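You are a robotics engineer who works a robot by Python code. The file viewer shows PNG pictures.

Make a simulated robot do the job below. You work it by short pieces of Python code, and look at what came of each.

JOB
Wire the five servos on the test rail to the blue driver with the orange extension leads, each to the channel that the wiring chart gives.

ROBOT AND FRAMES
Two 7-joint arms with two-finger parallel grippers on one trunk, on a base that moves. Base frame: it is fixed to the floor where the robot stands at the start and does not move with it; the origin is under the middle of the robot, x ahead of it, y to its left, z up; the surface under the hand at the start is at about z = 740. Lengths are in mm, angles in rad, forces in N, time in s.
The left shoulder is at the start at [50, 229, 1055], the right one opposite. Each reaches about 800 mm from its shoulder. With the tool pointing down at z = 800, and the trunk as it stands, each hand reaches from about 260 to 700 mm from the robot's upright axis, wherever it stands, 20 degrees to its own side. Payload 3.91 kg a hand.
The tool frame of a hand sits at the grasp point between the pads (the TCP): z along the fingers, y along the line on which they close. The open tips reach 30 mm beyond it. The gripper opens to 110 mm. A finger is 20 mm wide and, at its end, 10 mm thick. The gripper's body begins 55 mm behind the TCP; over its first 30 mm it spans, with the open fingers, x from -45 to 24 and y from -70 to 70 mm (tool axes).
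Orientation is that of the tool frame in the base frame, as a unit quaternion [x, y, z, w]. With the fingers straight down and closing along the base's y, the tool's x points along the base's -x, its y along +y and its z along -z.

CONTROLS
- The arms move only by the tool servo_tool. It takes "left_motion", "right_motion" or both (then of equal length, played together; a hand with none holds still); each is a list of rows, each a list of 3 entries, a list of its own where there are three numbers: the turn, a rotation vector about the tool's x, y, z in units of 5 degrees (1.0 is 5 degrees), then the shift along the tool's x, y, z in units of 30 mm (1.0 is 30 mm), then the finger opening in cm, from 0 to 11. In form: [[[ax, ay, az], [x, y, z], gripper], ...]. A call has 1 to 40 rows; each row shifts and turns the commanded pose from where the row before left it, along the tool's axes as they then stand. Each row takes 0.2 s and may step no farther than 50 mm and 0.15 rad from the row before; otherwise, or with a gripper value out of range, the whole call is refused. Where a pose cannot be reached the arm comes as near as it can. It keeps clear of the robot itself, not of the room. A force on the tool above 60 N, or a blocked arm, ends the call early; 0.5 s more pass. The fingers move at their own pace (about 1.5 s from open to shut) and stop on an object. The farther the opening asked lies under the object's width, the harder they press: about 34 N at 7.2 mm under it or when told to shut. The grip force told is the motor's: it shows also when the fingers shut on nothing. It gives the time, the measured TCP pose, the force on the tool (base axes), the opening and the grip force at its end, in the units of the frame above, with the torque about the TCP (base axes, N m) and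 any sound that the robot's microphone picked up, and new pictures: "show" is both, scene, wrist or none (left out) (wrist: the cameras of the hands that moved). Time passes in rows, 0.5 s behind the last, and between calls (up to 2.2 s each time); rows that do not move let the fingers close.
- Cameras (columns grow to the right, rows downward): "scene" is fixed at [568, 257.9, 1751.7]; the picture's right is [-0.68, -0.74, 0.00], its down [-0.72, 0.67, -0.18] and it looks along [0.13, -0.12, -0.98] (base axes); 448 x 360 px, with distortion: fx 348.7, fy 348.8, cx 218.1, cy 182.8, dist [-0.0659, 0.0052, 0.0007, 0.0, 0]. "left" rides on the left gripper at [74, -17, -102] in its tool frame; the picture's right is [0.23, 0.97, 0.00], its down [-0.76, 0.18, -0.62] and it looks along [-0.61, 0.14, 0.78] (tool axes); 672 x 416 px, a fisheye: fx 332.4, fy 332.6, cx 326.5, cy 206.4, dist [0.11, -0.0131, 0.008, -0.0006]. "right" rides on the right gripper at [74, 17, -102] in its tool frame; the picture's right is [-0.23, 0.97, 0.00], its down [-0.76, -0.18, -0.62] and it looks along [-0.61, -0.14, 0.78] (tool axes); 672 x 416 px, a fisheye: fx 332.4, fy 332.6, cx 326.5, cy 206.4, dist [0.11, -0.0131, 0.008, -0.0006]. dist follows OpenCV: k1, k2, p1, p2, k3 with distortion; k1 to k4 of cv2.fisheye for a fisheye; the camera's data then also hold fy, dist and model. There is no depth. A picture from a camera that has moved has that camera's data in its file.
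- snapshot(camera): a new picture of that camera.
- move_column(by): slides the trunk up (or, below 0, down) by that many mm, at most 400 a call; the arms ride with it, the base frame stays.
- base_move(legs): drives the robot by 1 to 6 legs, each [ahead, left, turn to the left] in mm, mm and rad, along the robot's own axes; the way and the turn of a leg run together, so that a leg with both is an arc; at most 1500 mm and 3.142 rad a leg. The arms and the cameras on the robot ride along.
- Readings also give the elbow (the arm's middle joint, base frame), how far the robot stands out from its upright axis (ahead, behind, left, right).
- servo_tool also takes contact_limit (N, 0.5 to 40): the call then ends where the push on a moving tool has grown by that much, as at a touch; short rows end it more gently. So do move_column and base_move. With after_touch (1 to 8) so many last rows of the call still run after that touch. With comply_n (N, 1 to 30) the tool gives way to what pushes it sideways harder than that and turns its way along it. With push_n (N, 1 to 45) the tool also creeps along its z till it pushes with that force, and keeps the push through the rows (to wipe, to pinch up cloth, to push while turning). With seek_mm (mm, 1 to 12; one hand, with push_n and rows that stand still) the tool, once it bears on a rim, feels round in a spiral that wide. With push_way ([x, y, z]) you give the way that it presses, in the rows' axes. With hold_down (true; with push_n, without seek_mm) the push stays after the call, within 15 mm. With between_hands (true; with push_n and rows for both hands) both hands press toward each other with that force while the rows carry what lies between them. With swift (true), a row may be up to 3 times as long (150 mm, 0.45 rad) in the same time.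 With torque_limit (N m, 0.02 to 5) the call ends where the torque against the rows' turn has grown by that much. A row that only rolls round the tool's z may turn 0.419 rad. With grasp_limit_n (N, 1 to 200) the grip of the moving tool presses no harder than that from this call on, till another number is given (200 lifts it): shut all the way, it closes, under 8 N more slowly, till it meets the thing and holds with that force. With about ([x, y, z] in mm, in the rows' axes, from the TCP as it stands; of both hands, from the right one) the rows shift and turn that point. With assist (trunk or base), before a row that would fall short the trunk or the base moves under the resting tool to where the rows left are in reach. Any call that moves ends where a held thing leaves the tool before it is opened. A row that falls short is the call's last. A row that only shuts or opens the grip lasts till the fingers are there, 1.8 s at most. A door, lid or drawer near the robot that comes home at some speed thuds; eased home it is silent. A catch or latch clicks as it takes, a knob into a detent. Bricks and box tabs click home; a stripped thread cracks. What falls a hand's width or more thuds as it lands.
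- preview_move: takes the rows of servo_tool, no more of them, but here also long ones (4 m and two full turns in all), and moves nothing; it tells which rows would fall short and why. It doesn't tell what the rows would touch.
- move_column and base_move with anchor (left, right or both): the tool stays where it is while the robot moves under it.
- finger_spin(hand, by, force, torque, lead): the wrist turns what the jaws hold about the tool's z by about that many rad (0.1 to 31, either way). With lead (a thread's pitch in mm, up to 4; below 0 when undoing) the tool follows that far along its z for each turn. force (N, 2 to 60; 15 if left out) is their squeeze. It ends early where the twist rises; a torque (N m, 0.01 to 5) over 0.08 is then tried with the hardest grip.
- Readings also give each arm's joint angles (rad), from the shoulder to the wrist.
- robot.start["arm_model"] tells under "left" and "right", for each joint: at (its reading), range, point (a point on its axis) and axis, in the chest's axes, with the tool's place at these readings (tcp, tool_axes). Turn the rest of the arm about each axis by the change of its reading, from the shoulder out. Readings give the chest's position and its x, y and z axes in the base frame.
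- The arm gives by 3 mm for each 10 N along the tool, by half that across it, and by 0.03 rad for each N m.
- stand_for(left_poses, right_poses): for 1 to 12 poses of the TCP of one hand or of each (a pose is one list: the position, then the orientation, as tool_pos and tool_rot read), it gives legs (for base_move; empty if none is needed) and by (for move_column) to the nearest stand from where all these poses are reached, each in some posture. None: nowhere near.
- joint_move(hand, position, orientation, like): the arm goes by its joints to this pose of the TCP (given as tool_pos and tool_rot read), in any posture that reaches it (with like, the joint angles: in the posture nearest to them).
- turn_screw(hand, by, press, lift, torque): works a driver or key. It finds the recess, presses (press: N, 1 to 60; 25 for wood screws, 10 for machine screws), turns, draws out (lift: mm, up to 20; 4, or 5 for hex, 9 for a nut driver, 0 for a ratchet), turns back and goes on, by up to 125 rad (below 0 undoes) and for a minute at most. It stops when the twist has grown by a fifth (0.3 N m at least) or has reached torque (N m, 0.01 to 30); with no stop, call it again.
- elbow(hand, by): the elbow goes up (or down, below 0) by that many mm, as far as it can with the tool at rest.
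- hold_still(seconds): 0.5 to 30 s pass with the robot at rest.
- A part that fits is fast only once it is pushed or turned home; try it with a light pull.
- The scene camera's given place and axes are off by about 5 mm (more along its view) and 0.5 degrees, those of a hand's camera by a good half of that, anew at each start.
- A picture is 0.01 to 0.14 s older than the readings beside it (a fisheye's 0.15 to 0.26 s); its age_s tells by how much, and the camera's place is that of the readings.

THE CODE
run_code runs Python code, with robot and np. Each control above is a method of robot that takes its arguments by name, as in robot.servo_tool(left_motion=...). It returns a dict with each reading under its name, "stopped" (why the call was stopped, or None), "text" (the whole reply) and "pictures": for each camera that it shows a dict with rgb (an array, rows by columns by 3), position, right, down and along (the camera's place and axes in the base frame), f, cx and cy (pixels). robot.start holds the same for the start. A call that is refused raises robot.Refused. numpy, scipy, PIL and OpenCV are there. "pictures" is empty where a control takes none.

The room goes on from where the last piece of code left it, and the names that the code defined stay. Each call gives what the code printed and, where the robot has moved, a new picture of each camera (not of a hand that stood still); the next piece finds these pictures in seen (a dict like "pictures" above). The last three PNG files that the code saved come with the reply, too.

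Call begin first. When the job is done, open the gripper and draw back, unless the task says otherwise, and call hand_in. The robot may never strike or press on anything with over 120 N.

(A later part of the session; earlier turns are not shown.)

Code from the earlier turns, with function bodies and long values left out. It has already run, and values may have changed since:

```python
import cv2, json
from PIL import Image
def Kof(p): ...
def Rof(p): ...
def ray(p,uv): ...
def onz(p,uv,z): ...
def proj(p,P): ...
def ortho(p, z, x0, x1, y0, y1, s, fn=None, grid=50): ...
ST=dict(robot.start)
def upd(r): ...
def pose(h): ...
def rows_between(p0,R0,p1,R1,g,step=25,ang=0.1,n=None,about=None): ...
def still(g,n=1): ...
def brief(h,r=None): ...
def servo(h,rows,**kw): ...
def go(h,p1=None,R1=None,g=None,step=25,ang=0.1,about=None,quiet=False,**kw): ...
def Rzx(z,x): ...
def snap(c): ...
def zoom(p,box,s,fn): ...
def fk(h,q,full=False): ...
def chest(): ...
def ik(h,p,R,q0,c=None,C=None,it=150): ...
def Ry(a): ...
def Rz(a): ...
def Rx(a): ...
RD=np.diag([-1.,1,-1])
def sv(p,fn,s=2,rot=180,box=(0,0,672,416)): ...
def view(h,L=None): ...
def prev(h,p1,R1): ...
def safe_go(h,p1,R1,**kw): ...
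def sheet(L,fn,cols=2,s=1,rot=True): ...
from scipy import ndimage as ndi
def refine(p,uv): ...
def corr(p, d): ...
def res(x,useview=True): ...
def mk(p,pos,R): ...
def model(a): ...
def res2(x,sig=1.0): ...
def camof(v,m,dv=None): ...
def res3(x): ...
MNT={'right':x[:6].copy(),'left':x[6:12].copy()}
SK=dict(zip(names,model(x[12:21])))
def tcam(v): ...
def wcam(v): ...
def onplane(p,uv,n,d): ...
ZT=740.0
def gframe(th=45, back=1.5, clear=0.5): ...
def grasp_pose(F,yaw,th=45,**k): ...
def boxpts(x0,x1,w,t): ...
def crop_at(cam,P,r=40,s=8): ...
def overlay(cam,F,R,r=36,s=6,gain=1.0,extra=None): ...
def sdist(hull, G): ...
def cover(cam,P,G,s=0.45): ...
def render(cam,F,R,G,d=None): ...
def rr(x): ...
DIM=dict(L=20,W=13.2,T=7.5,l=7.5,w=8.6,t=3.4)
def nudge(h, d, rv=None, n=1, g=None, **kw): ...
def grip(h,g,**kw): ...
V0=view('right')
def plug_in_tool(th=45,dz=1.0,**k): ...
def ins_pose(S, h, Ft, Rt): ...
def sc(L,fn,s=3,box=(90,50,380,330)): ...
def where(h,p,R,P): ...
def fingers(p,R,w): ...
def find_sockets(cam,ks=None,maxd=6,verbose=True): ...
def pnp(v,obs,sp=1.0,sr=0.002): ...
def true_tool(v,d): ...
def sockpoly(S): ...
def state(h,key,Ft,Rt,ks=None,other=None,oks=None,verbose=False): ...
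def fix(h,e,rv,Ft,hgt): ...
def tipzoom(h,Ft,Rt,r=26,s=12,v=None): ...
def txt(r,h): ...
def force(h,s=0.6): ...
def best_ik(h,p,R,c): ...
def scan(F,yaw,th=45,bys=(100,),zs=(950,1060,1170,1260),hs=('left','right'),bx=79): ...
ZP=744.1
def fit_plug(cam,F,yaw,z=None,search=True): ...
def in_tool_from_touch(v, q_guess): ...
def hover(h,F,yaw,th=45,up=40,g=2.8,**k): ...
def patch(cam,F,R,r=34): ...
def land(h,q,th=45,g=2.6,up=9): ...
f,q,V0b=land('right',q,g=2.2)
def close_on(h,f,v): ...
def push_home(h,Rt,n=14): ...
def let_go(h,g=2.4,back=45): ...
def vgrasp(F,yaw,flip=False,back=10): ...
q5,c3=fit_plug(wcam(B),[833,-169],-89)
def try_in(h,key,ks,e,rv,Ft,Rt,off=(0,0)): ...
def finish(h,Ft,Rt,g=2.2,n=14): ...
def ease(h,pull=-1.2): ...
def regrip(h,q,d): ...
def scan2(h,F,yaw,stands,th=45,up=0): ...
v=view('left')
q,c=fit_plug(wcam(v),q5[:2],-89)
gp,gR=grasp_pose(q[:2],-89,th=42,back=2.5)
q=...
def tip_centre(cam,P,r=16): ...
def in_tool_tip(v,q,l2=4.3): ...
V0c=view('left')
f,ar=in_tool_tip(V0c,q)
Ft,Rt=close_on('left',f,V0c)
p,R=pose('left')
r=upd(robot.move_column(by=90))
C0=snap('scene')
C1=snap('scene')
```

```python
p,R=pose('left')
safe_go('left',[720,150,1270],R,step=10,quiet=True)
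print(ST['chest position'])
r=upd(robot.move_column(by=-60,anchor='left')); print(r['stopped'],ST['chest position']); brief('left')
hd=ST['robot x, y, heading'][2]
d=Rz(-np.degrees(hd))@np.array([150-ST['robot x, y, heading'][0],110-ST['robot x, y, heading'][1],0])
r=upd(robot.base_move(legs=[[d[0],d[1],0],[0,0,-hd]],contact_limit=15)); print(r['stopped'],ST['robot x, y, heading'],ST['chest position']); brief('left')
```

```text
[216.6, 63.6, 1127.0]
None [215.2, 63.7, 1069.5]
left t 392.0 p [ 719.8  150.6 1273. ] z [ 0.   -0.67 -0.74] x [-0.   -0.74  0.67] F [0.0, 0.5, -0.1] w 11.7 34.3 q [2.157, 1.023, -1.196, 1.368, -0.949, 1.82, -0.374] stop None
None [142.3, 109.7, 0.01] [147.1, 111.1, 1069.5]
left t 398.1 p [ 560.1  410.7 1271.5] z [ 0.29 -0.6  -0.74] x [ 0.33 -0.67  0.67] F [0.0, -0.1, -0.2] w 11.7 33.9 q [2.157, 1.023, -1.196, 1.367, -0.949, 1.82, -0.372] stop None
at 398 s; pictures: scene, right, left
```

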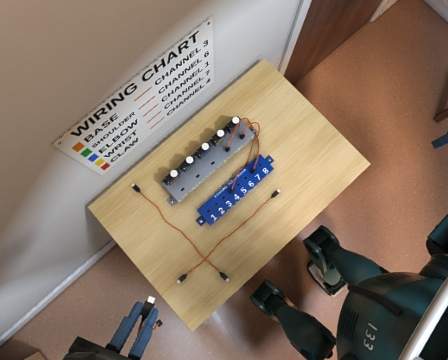

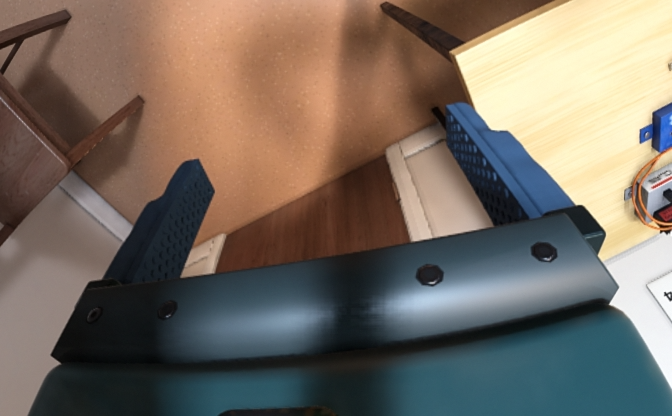

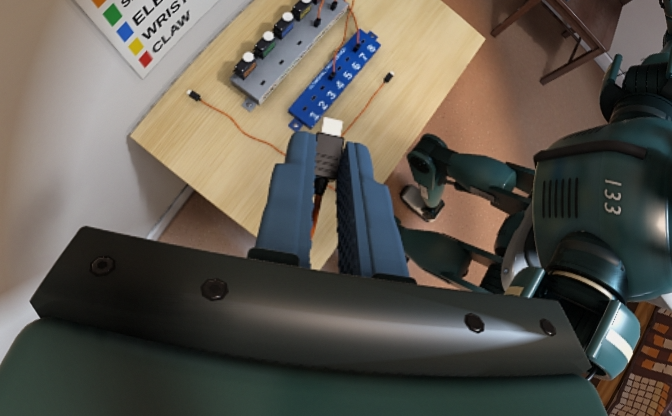

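```python
Rl=grasp_pose([0,0],-90,th=42)[1]
safe_go('left',[520,262,1200],Rl,step=10,quiet=True)
upd(robot.hold_still(seconds=3))
safe_go('left',[510,262,1140],Rl,step=6,quiet=True)
upd(robot.hold_still(seconds=2)); C0=snap('scene')
safe_go('left',[510,235,1112],Rl,step=5,quiet=True)
safe_go('left',[512,170,1065],Rl,step=8,quiet=True)
safe_go('left',[522,80,975],Rl,step=8,quiet=True)
safe_go('left',[550,20,905],Rl,step=8)
C1=snap('scene'); sc([C0,C1],'a.png',2.4)
```

```text
left t 422.7 p [550.7  18.3 907.6] z [-0.   -0.67 -0.74] x [-0.   -0.74  0.67] F [0.0, 0.1, -0.2] w 11.7 33.5 q [1.557, 0.382, -1.621, 1.819, -1.461, 0.799, -0.201] stop None
   err [ 0.7 -1.7  2.6] [ 0.16  0.05 -0.1 ]
at 423 s; pictures: scene, left, a.png
```

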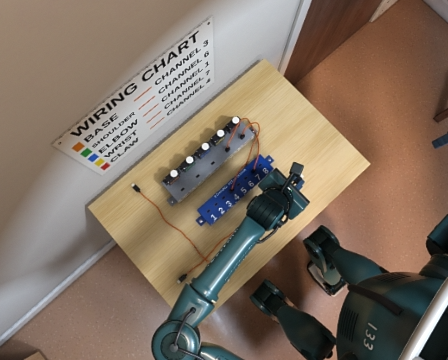

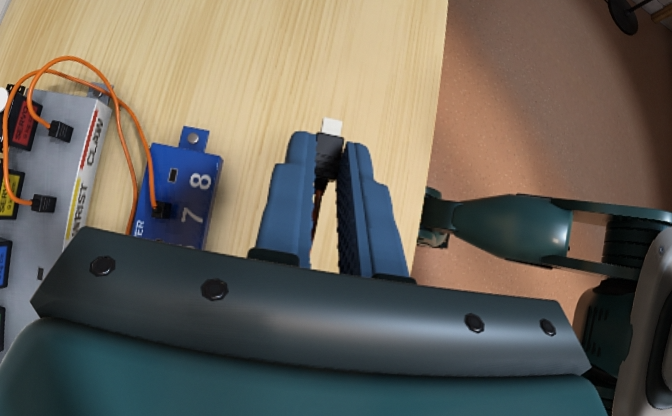

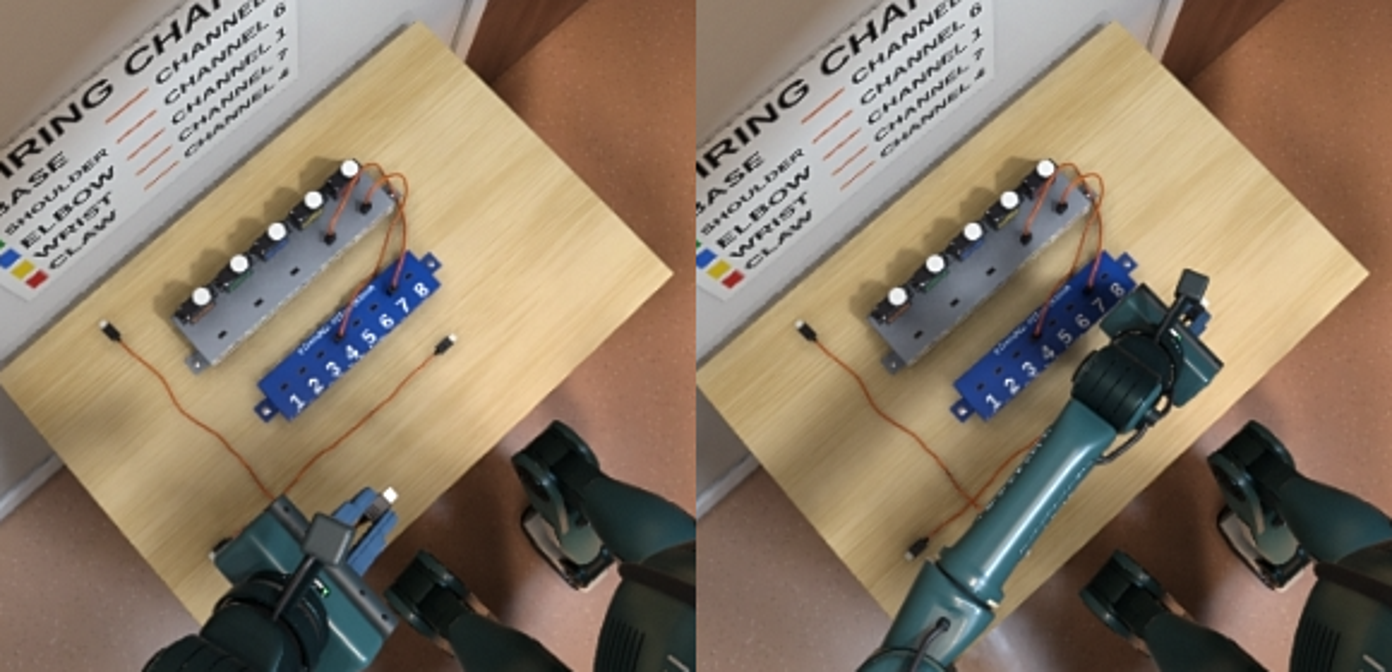

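```python
ip,iR=ins_pose(SK['d6'],14,Ft,Rt); print(ip)
safe_go('left',[620,50,900],iR,step=10,ang=0.07,quiet=True)
safe_go('left',ip+[25,0,50],iR,step=8)
B=view('left'); sv(B,'a.png',2); C1=snap('scene'); sc([C1],'b.png',3.5)
```

```text
[629.52  67.92 802.24]
left t 431.5 p [655.1  68.5 853.1] z [ 0.74 -0.02 -0.67] x [-0.67  0.02 -0.74] F [-0.3, 0.5, -0.5] w 11.7 34.1 q [1.88, -0.026, -2.175, 1.726, -2.253, 1.143, -1.093] stop None
   err [0.58 0.58 0.86] [0.05 0.21 0.09]
at 432 s; pictures: scene, left, a.png, b.png
```

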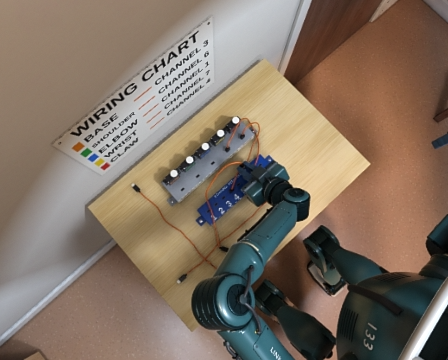

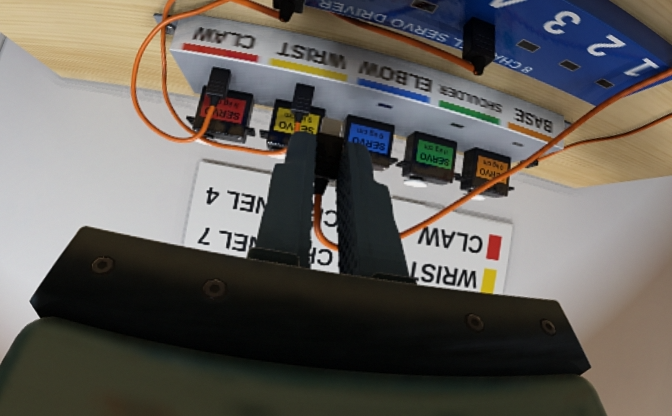

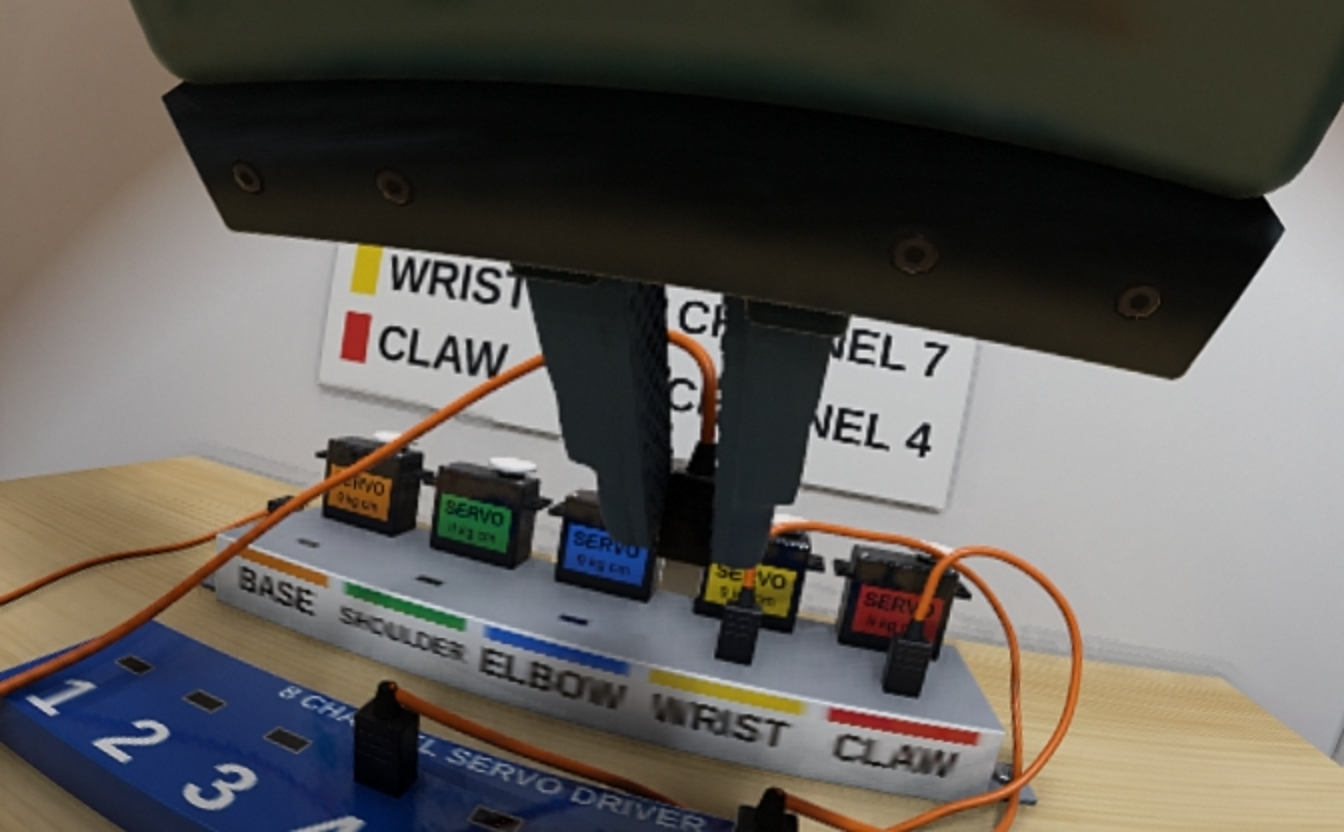

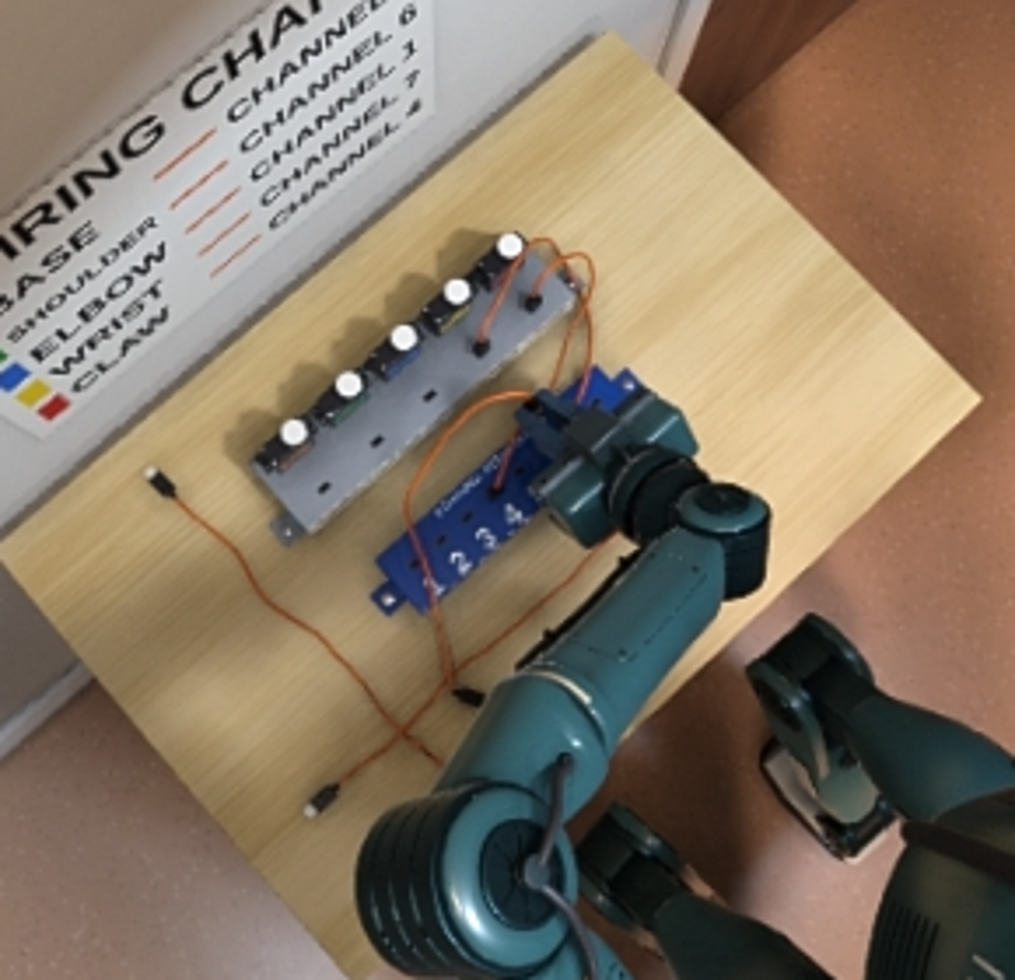

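```python
ip,iR=ins_pose(SK['r2'],14,Ft,Rt); print(ip)
safe_go('left',ip+[-10,-10,45],iR,step=8,quiet=True)
safe_go('left',ip,iR,step=4,contact_limit=5)
e,rv=state('left','r2',Ft,Rt,ks=['r1','r2','r3'],verbose=True)
```

```text
[727.84 168.04 814.29]
left t 438.0 p [729.  168.7 813.6] z [ 0.75 -0.02 -0.67] x [-0.67  0.01 -0.75] F [-0.3, 0.4, -0.1] w 11.7 34.3 q [1.765, 0.225, -2.26, 1.634, -2.45, 0.939, -1.215] stop None
   err [ 1.16  0.66 -0.69] [-0.06 -0.26  0.04]
r1 [446.04 136.42] [2.4  0.48] 0.64 True
r2 [333.27 108.33] [2.28 0.25] 0.93 True
r3 [209.55  83.75] [ 2.74 -0.05] 0.98 True
pnp [ 0.09 -1.16  0.12] [-0.08  0.   -0.03] rms 0.16115868602926775
['r1', 'r2', 'r3'] tip-socket [ 1.22 -0.6   6.04] turn needed [0.09 0.26 0.1 ]
at 439 s; pictures: scene, left, a.png
```

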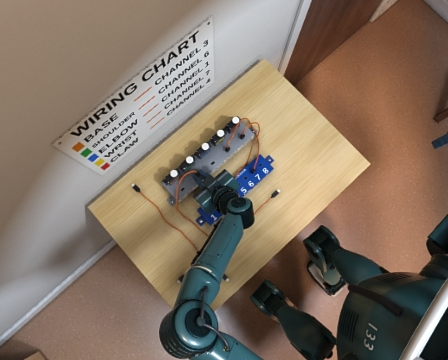

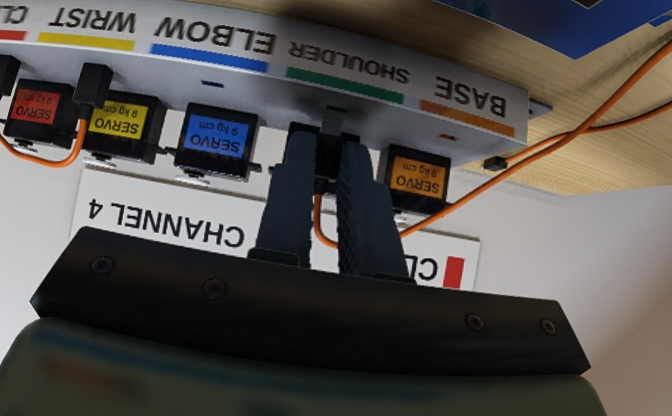

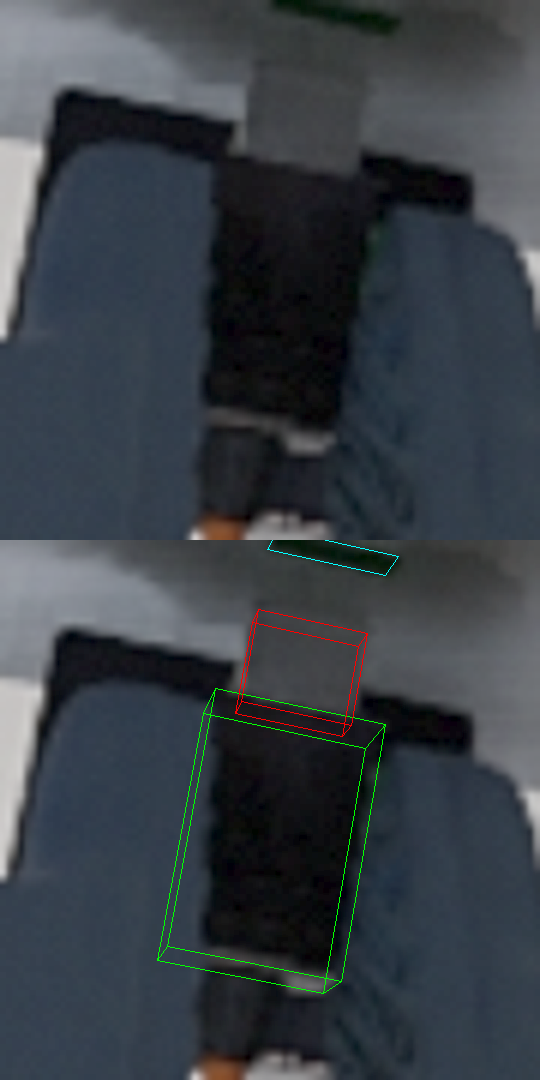

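```python
e,rv=try_in('left','r2',['r1','r2','r3'],e,rv,Ft,Rt,off=(0,0))
Image.open('a.png').save('c.png')
if e[2]<-1.0: finish('left',Ft,Rt)
```

```text
pnp [-1.87  0.72  0.43] [ 0.06  0.   -0.02] rms 0.06897311201075373
['r2', 'r3'] tip-socket [-1.25  0.58  1.94] turn needed [ 0.05 -0.21  0.13]
STOPPED stopped in row 10 (left hand): the force on the tool changed by as much as was asked; the commanded pose now lies on the row's line, as far along as the tool got
[-0.6  0.2 -2.6]
pnp [0.24 0.69 0.16] [ 0. -0.  0.] rms 0.005955229184071573
['r3'] tip-socket [ 0.47 -0.17 -1.42] turn needed [ 0.11 -0.21  0.11]
heard: snap
stops so far: 1
sank [-0.8  1.8 -7.7] F [-3.2, 2.8, 12.9]
pull [ 2.9  1.6 -1.6] rose [ 1.  -1.2  3.2]
[-0.6 -0.4  0. ]
at 457 s; pictures: scene, left, c.png, b.png, a.png
```

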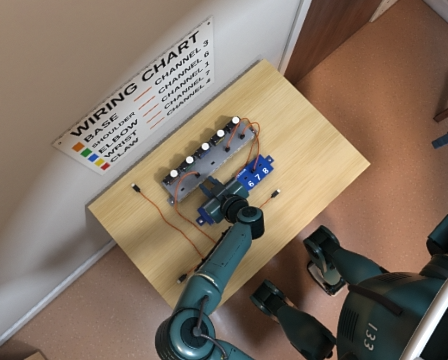

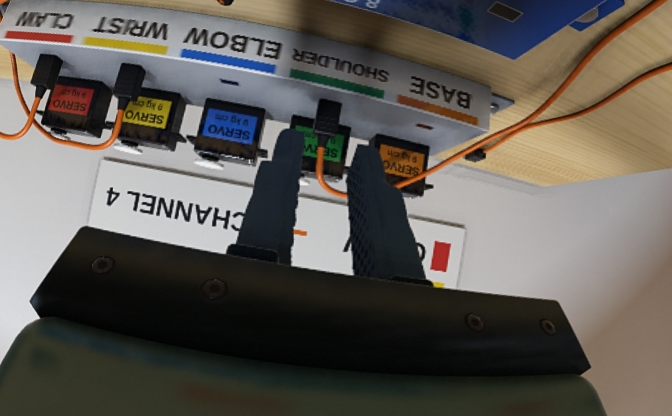

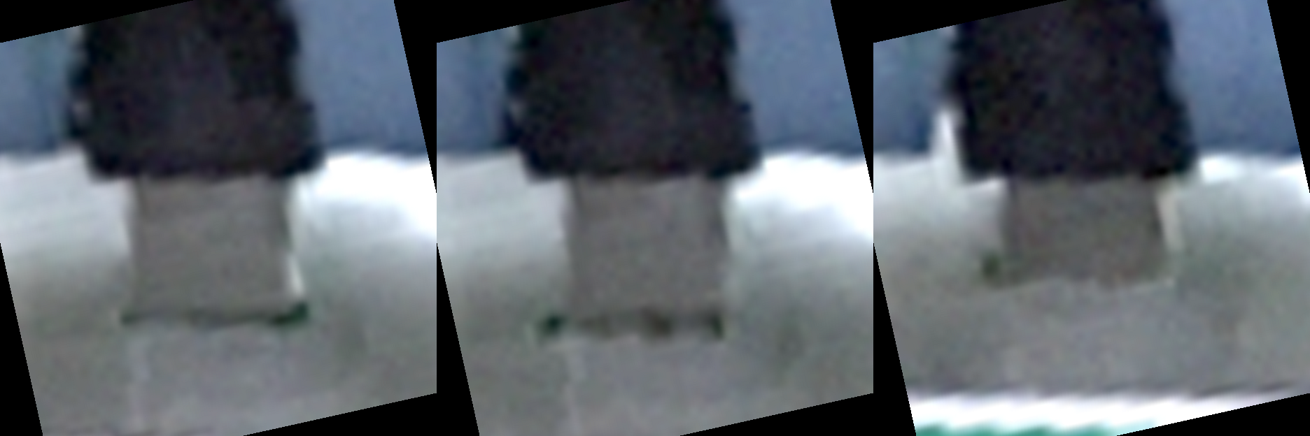

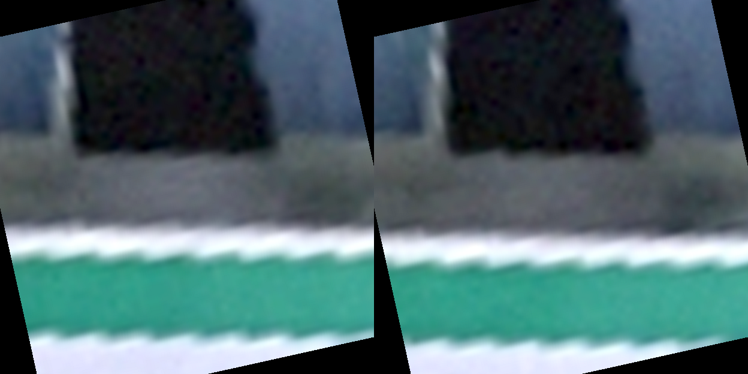

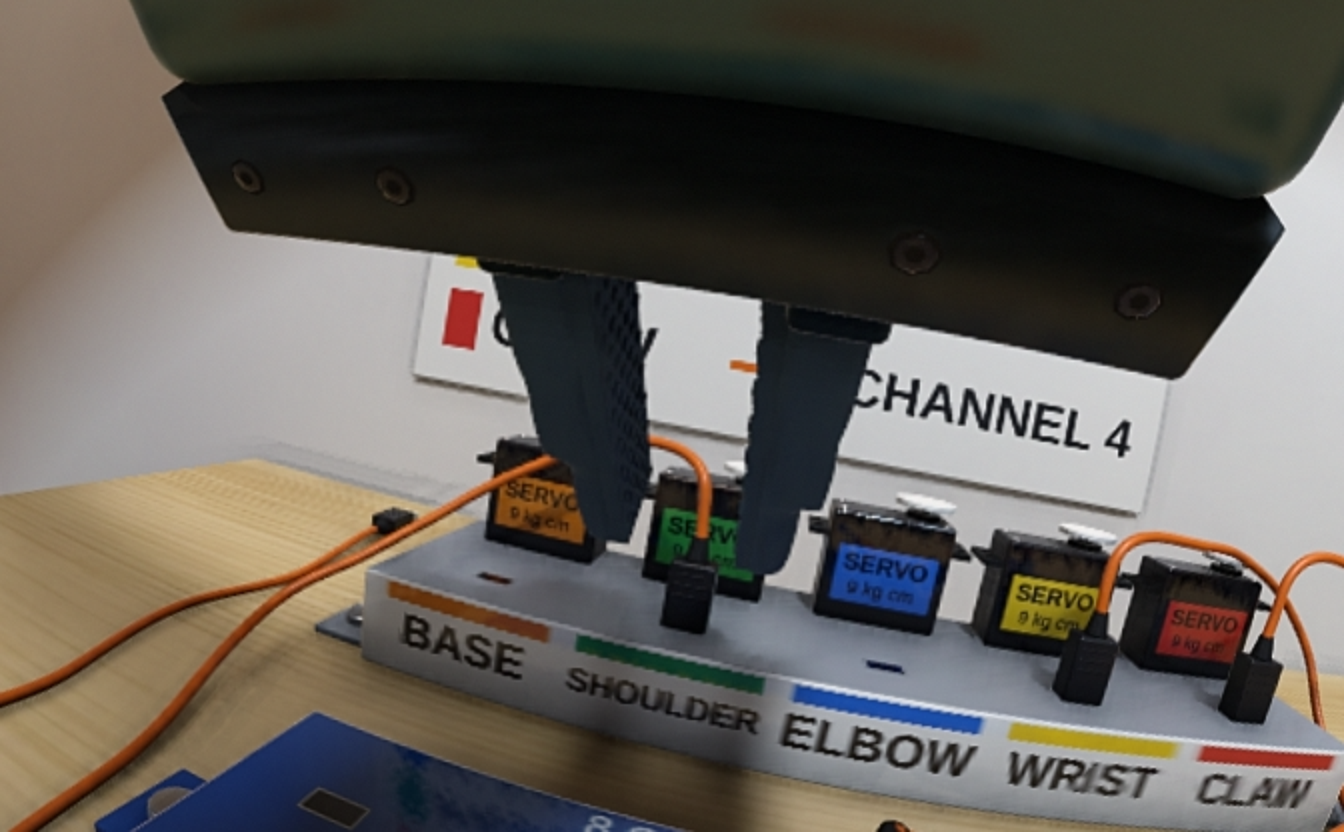

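```python
p,R=pose('left'); go('left',p+[-40,0,90],R,step=15,quiet=True)
safe_go('left',[590,290,900],Ry(15)@RD,g=11,quiet=True)
B=view('left'); ortho(wcam(B),744,430,800,100,470,3,'b.png')
```

```text
at 462 s; pictures: scene, left, b.png
```

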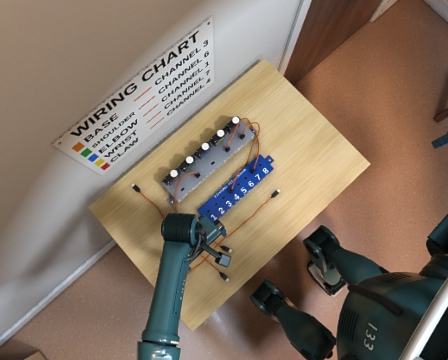

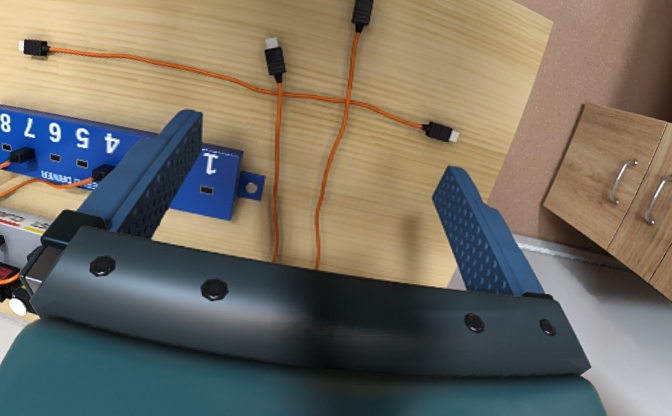

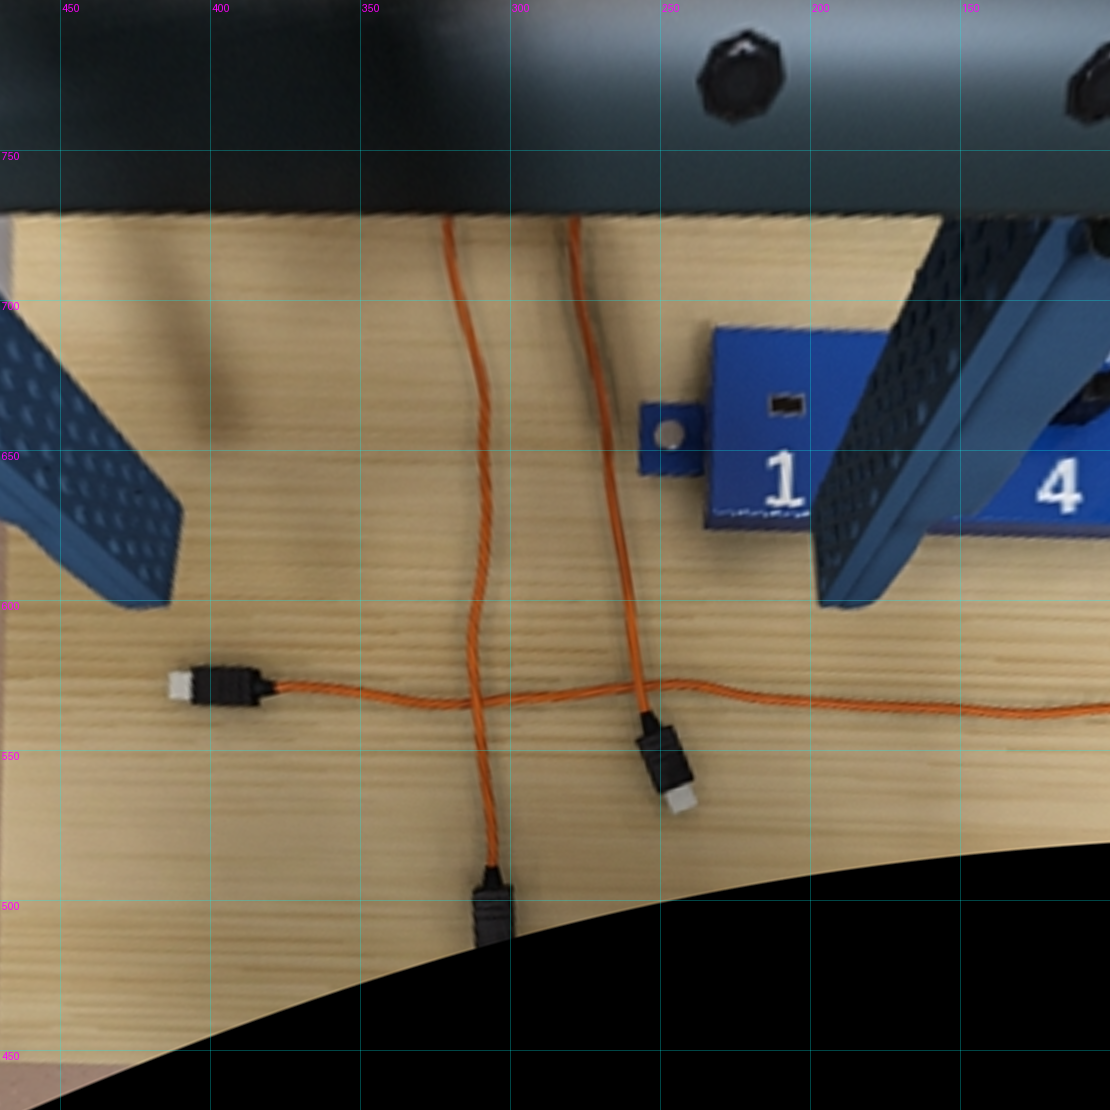

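```python
qS,c=fit_plug(wcam(B),[537,245],-160); print(qS,c)
gp,gR=grasp_pose(qS[:2],qS[2],back=2.5)
print(prev('left',gp,gR))
safe_go('left',gp+[0,0,110],gR,g=2.8,quiet=True)
q=hover('left',qS[:2],qS[2])
```

```text
[ 537.65  244.65 -156.91] 7.932156091839582
every row is in reach
left t 464.4 p [564.6 255.2 807.1] z [-0.65 -0.28 -0.71] x [-0.66 -0.27  0.7 ] F [0.1, 0.0, -0.6] w 27.7 0.1 q [1.609, 0.496, -2.091, 1.293, -0.688, 1.511, -2.201] stop None
   err [-1.37 -1.53 -1.68] [-0.22 -0.29 -0.24]
plug [ 537.96  245.44 -157.34] 106.08814865789478
at 465 s; pictures: scene, left, a.png
```

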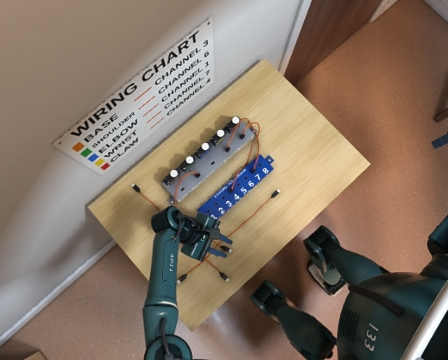

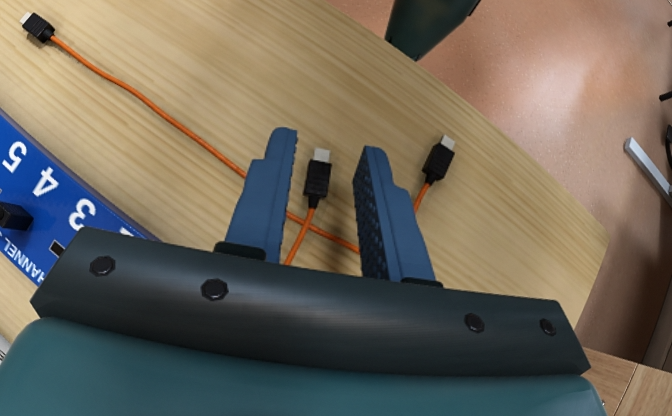

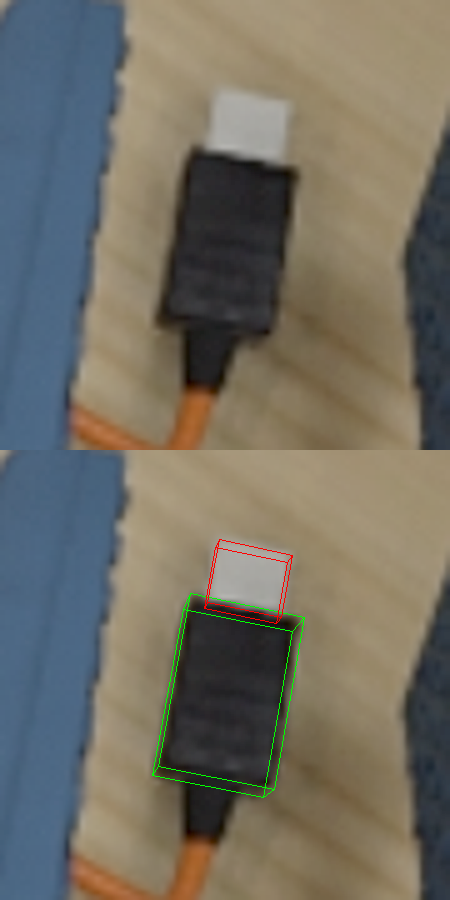

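```python
def land(h,q,th=45,g=2.6,up=9):
    q=np.array(q,float); gp,gR=grasp_pose(q[:2],q[2],th,back=2.5)
    go(h,gp+[0,0,up],gR,g=g,step=8,quiet=True)
    v=view(h); cam=wcam(v); d=Rz(q[2])[:,0]
    uv,ar=tip_centre(cam,np.array([q[0],q[1],ZP+1.7])+4*d); F=onz(cam,[uv],ZP+1.7)-4.3*d; print('plug',F,ar,'was',q)
    if np.linalg.norm(F[:2]-q[:2])<4: q[:2]=F[:2]
    gp,gR=grasp_pose(q[:2],q[2],th,back=2.3)
    go(h,gp+[0,0,4],gR,step=3,quiet=True,contact_limit=4)
    nudge(h,[0,0,-8],n=11,contact_limit=2.5)
    des,Rd=plug_in_tool(th,0.6,back=2.5)
    for it in range(3):
        v=view(h); p,R=v['tool']; f,ar=in_tool_tip(v,q); er=Rd.T@(f-des)
        print('corner z',round((p+R@[-10,0,30])[2],2),'in tool',f,ar,'off',er)
        if -1.0<er[0]<0.9 and abs(er[1])<2 or it==2: break
        nudge(h,Rz(q[2])@[er[0],er[1],0]+[0,0,2],n=2); nudge(h,[0,0,-6],n=8,contact_limit=2.5)
    sheet([overlay(tcam(v),f,Rd,r=45,s=5)],'a.png',cols=1)
    return f,q,v
f,q,V0c=land('left',q)
Ft,Rt=close_on('left',f,V0c); print(Ft)
```

```text
plug [539.02 245.67 745.8 ] 227.375 was [ 537.96  245.44 -157.34]
STOPPED stopped in row 8 (left hand): the force on the tool changed by as much as was asked; the commanded pose now lies on the row's line, as far along as the tool got
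corner z 740.2 in tool [ 5.    0.03 39.17] 256.4375 off [ 0.45 -0.03  0.02]
left t 472.0 p [566.7 257.8 768.6] z [-0.66 -0.27 -0.71] x [-0.65 -0.27  0.71] F [-0.7, -0.4, -0.2] w 11.7 34.2 q [1.538, 0.464, -2.091, 1.218, -0.717, 1.506, -2.243] stop None
[ 4.79  0.   39.67]
at 473 s; pictures: scene, left, a.png, b.png
```

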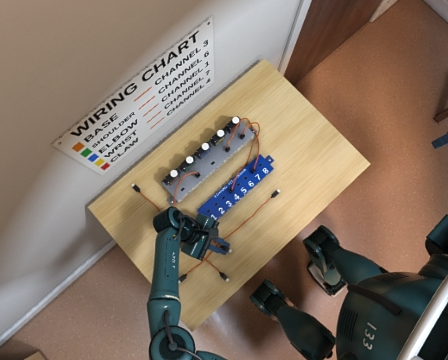

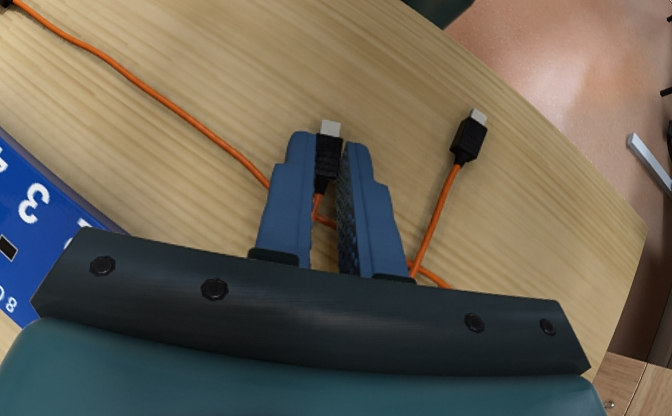

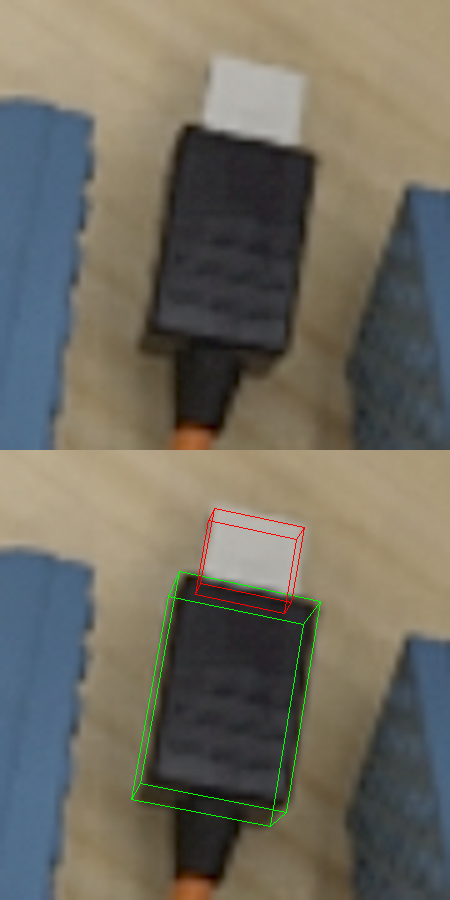

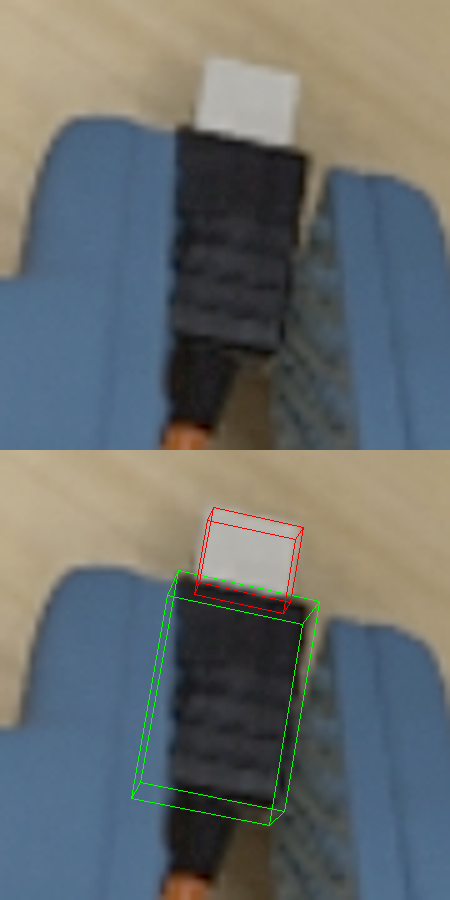

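```python
p,R=pose('left')
go('left',p+[8,0,25],R,step=6,quiet=True)
go('left',[600,240,860],R,step=12,quiet=True)
ip,iR=ins_pose(SK['d6'],14,Ft,Rt)
safe_go('left',[610,190,890],iR,step=12,ang=0.07,quiet=True)
safe_go('left',[640,130,880],iR,step=10,quiet=True)
pl,Rl=pose('left'); Pw=pl+Rl@Ft
Rr=Rx(35)@Ry(15)@RD; pr=Pw+[15,-165,-5]; print(Pw,where('right',pr,Rr,Pw))
safe_go('right',[560,-250,930],Rr,g=0.5,quiet=True)
safe_go('right',pr,Rr,step=12)
def side_check(h,o,Ft,Rt):
    A=view(o);B=view(h); da=pnp(A,find_sockets(wcam(A),['d1','d2','d3','d5','d6','d8'],verbose=False),1.2); db=pnp(B,find_sockets(wcam(B),['d1','d2','d3','d5','d6','d8','r1','r3'],verbose=False),1.2)
    p,R=true_tool(B,db); CA=camof(A,MNT[o],da)
    sheet([overlay(CA,p+R@Ft,R@Rt,r=45,s=7,extra=fingers(p,R,13.2))],'a.png',cols=1); return CA,p,R
CA,pp,RR=side_check('left','right',Ft,Rt)
```

```text
[664.35 129.85 849.04] (array([539.02,  76.72]), np.float64(240.6073740697745), array([ 0.11,  0.9 , -0.42]))
right t 489.9 p [681.6 -34.8 842.4] z [-0.26  0.55 -0.79] x [-0.97 -0.15  0.21] F [0.1, -0.5, 0.5] w 4.9 0.0 q [1.438, 0.602, -1.569, 1.129, -0.981, 1.422, -2.775] stop None
   err [ 2.25  0.35 -1.64] [-0.25 -0.06 -0.02]
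pnp [-1.37 -1.85  0.22] [ 0.05  0.01 -0.06] rms 0.0611606802205093
pnp [ 0.31 -1.02  0.25] [-0.02 -0.   -0.01] rms 0.03336936695201198
at 491 s; pictures: scene, right, left, a.png
```

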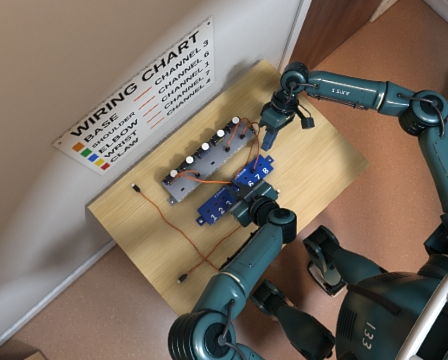

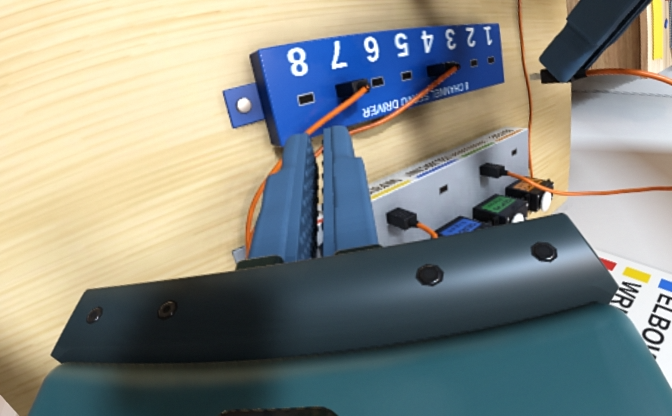

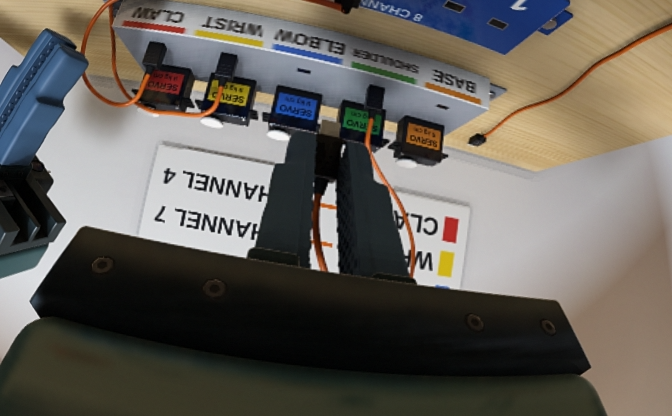

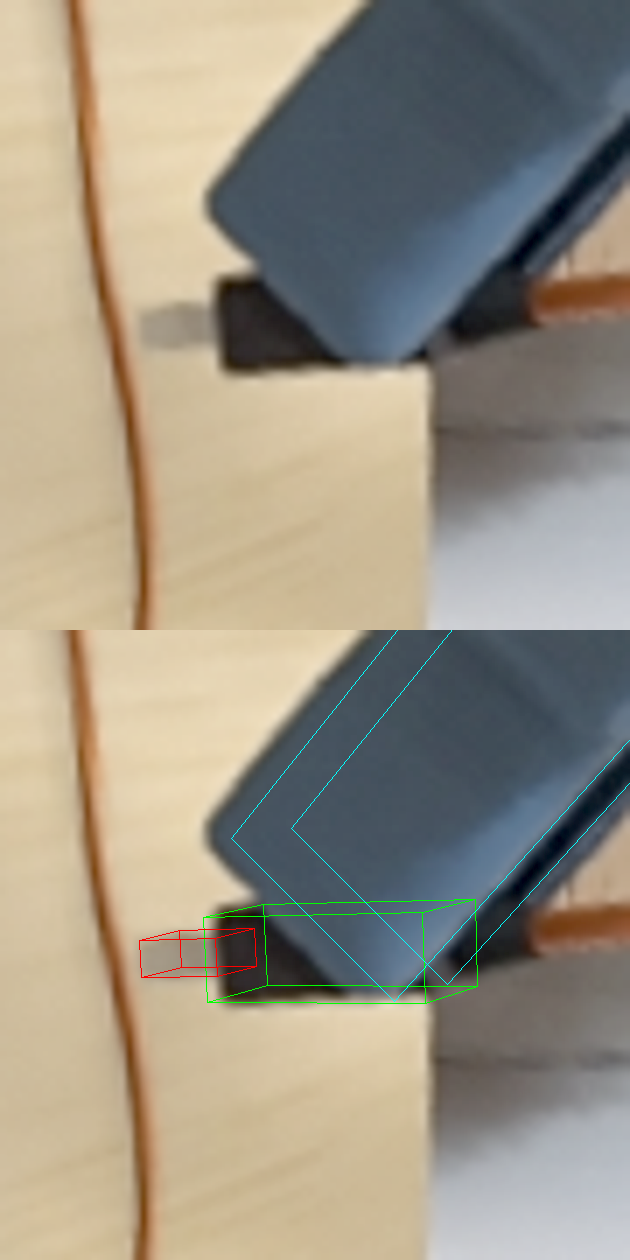

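```python
def pitch_fix(Ft,Rt,deg,dn=0):
    tip=Ft+Rt@[DIM['l'],0,dn]; R2=Rt@Ry(deg); return tip-R2@[DIM['l'],0,0],R2
Ft2,Rt2=pitch_fix(Ft,Rt,3.0); print(Rt.T@Rt2[:,0])
sheet([overlay(CA,pp+RR@Ft2,RR@Rt2,r=45,s=6)],'b.png',cols=1)
Ft,Rt=Ft2,Rt2
safe_go('right',[560,-230,940],Rr,quiet=True)
ip,iR=ins_pose(SK['d6'],14,Ft,Rt)
safe_go('left',ip+[8,5,50],iR,step=8,quiet=True)
safe_go('left',ip,iR,step=4,contact_limit=4)
e,rv=state('left','d6',Ft,Rt,ks=['d1','d2','d3','d5','d6','d8'],verbose=True)
```

```text
[ 1.    0.   -0.05]
left t 498.2 p [631.2  67.7 805.1] z [ 0.67 -0.02 -0.74] x [-0.74  0.02 -0.67] F [0.4, -0.6, -0.7] w 11.7 34.1 q [1.803, -0.052, -2.215, 1.723, -2.238, 1.11, -1.063] stop None
   err [-1.07 -0.16  0.46] [ 0.07  0.13 -0.13]
d1 [566.21 173.8 ] [0.26 1.09] 0.94 True
d2 [531.21 162.65] [0.1 1. ] 0.92 True
d3 [490.54 150.44] [-0.58  0.67] 1.34 True
d5 [391.31 123.82] [-1.64  0.49] 0.91 True
d6 [334.02 110.37] [-1.73  0.15] 0.79 True
d8 [213.71  86.57] [0.76 0.72] 0.66 True
pnp [-0.81  1.07  0.  ] [-0.37  0.01 -0.59] rms 0.37941824604562235
['d1', 'd2', 'd3', 'd5', 'd6', 'd8'] tip-socket [-2.09  0.21  7.02] turn needed [ 0.31 -0.14  0.72]
at 499 s; pictures: scene, right, left, b.png, a.png
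```

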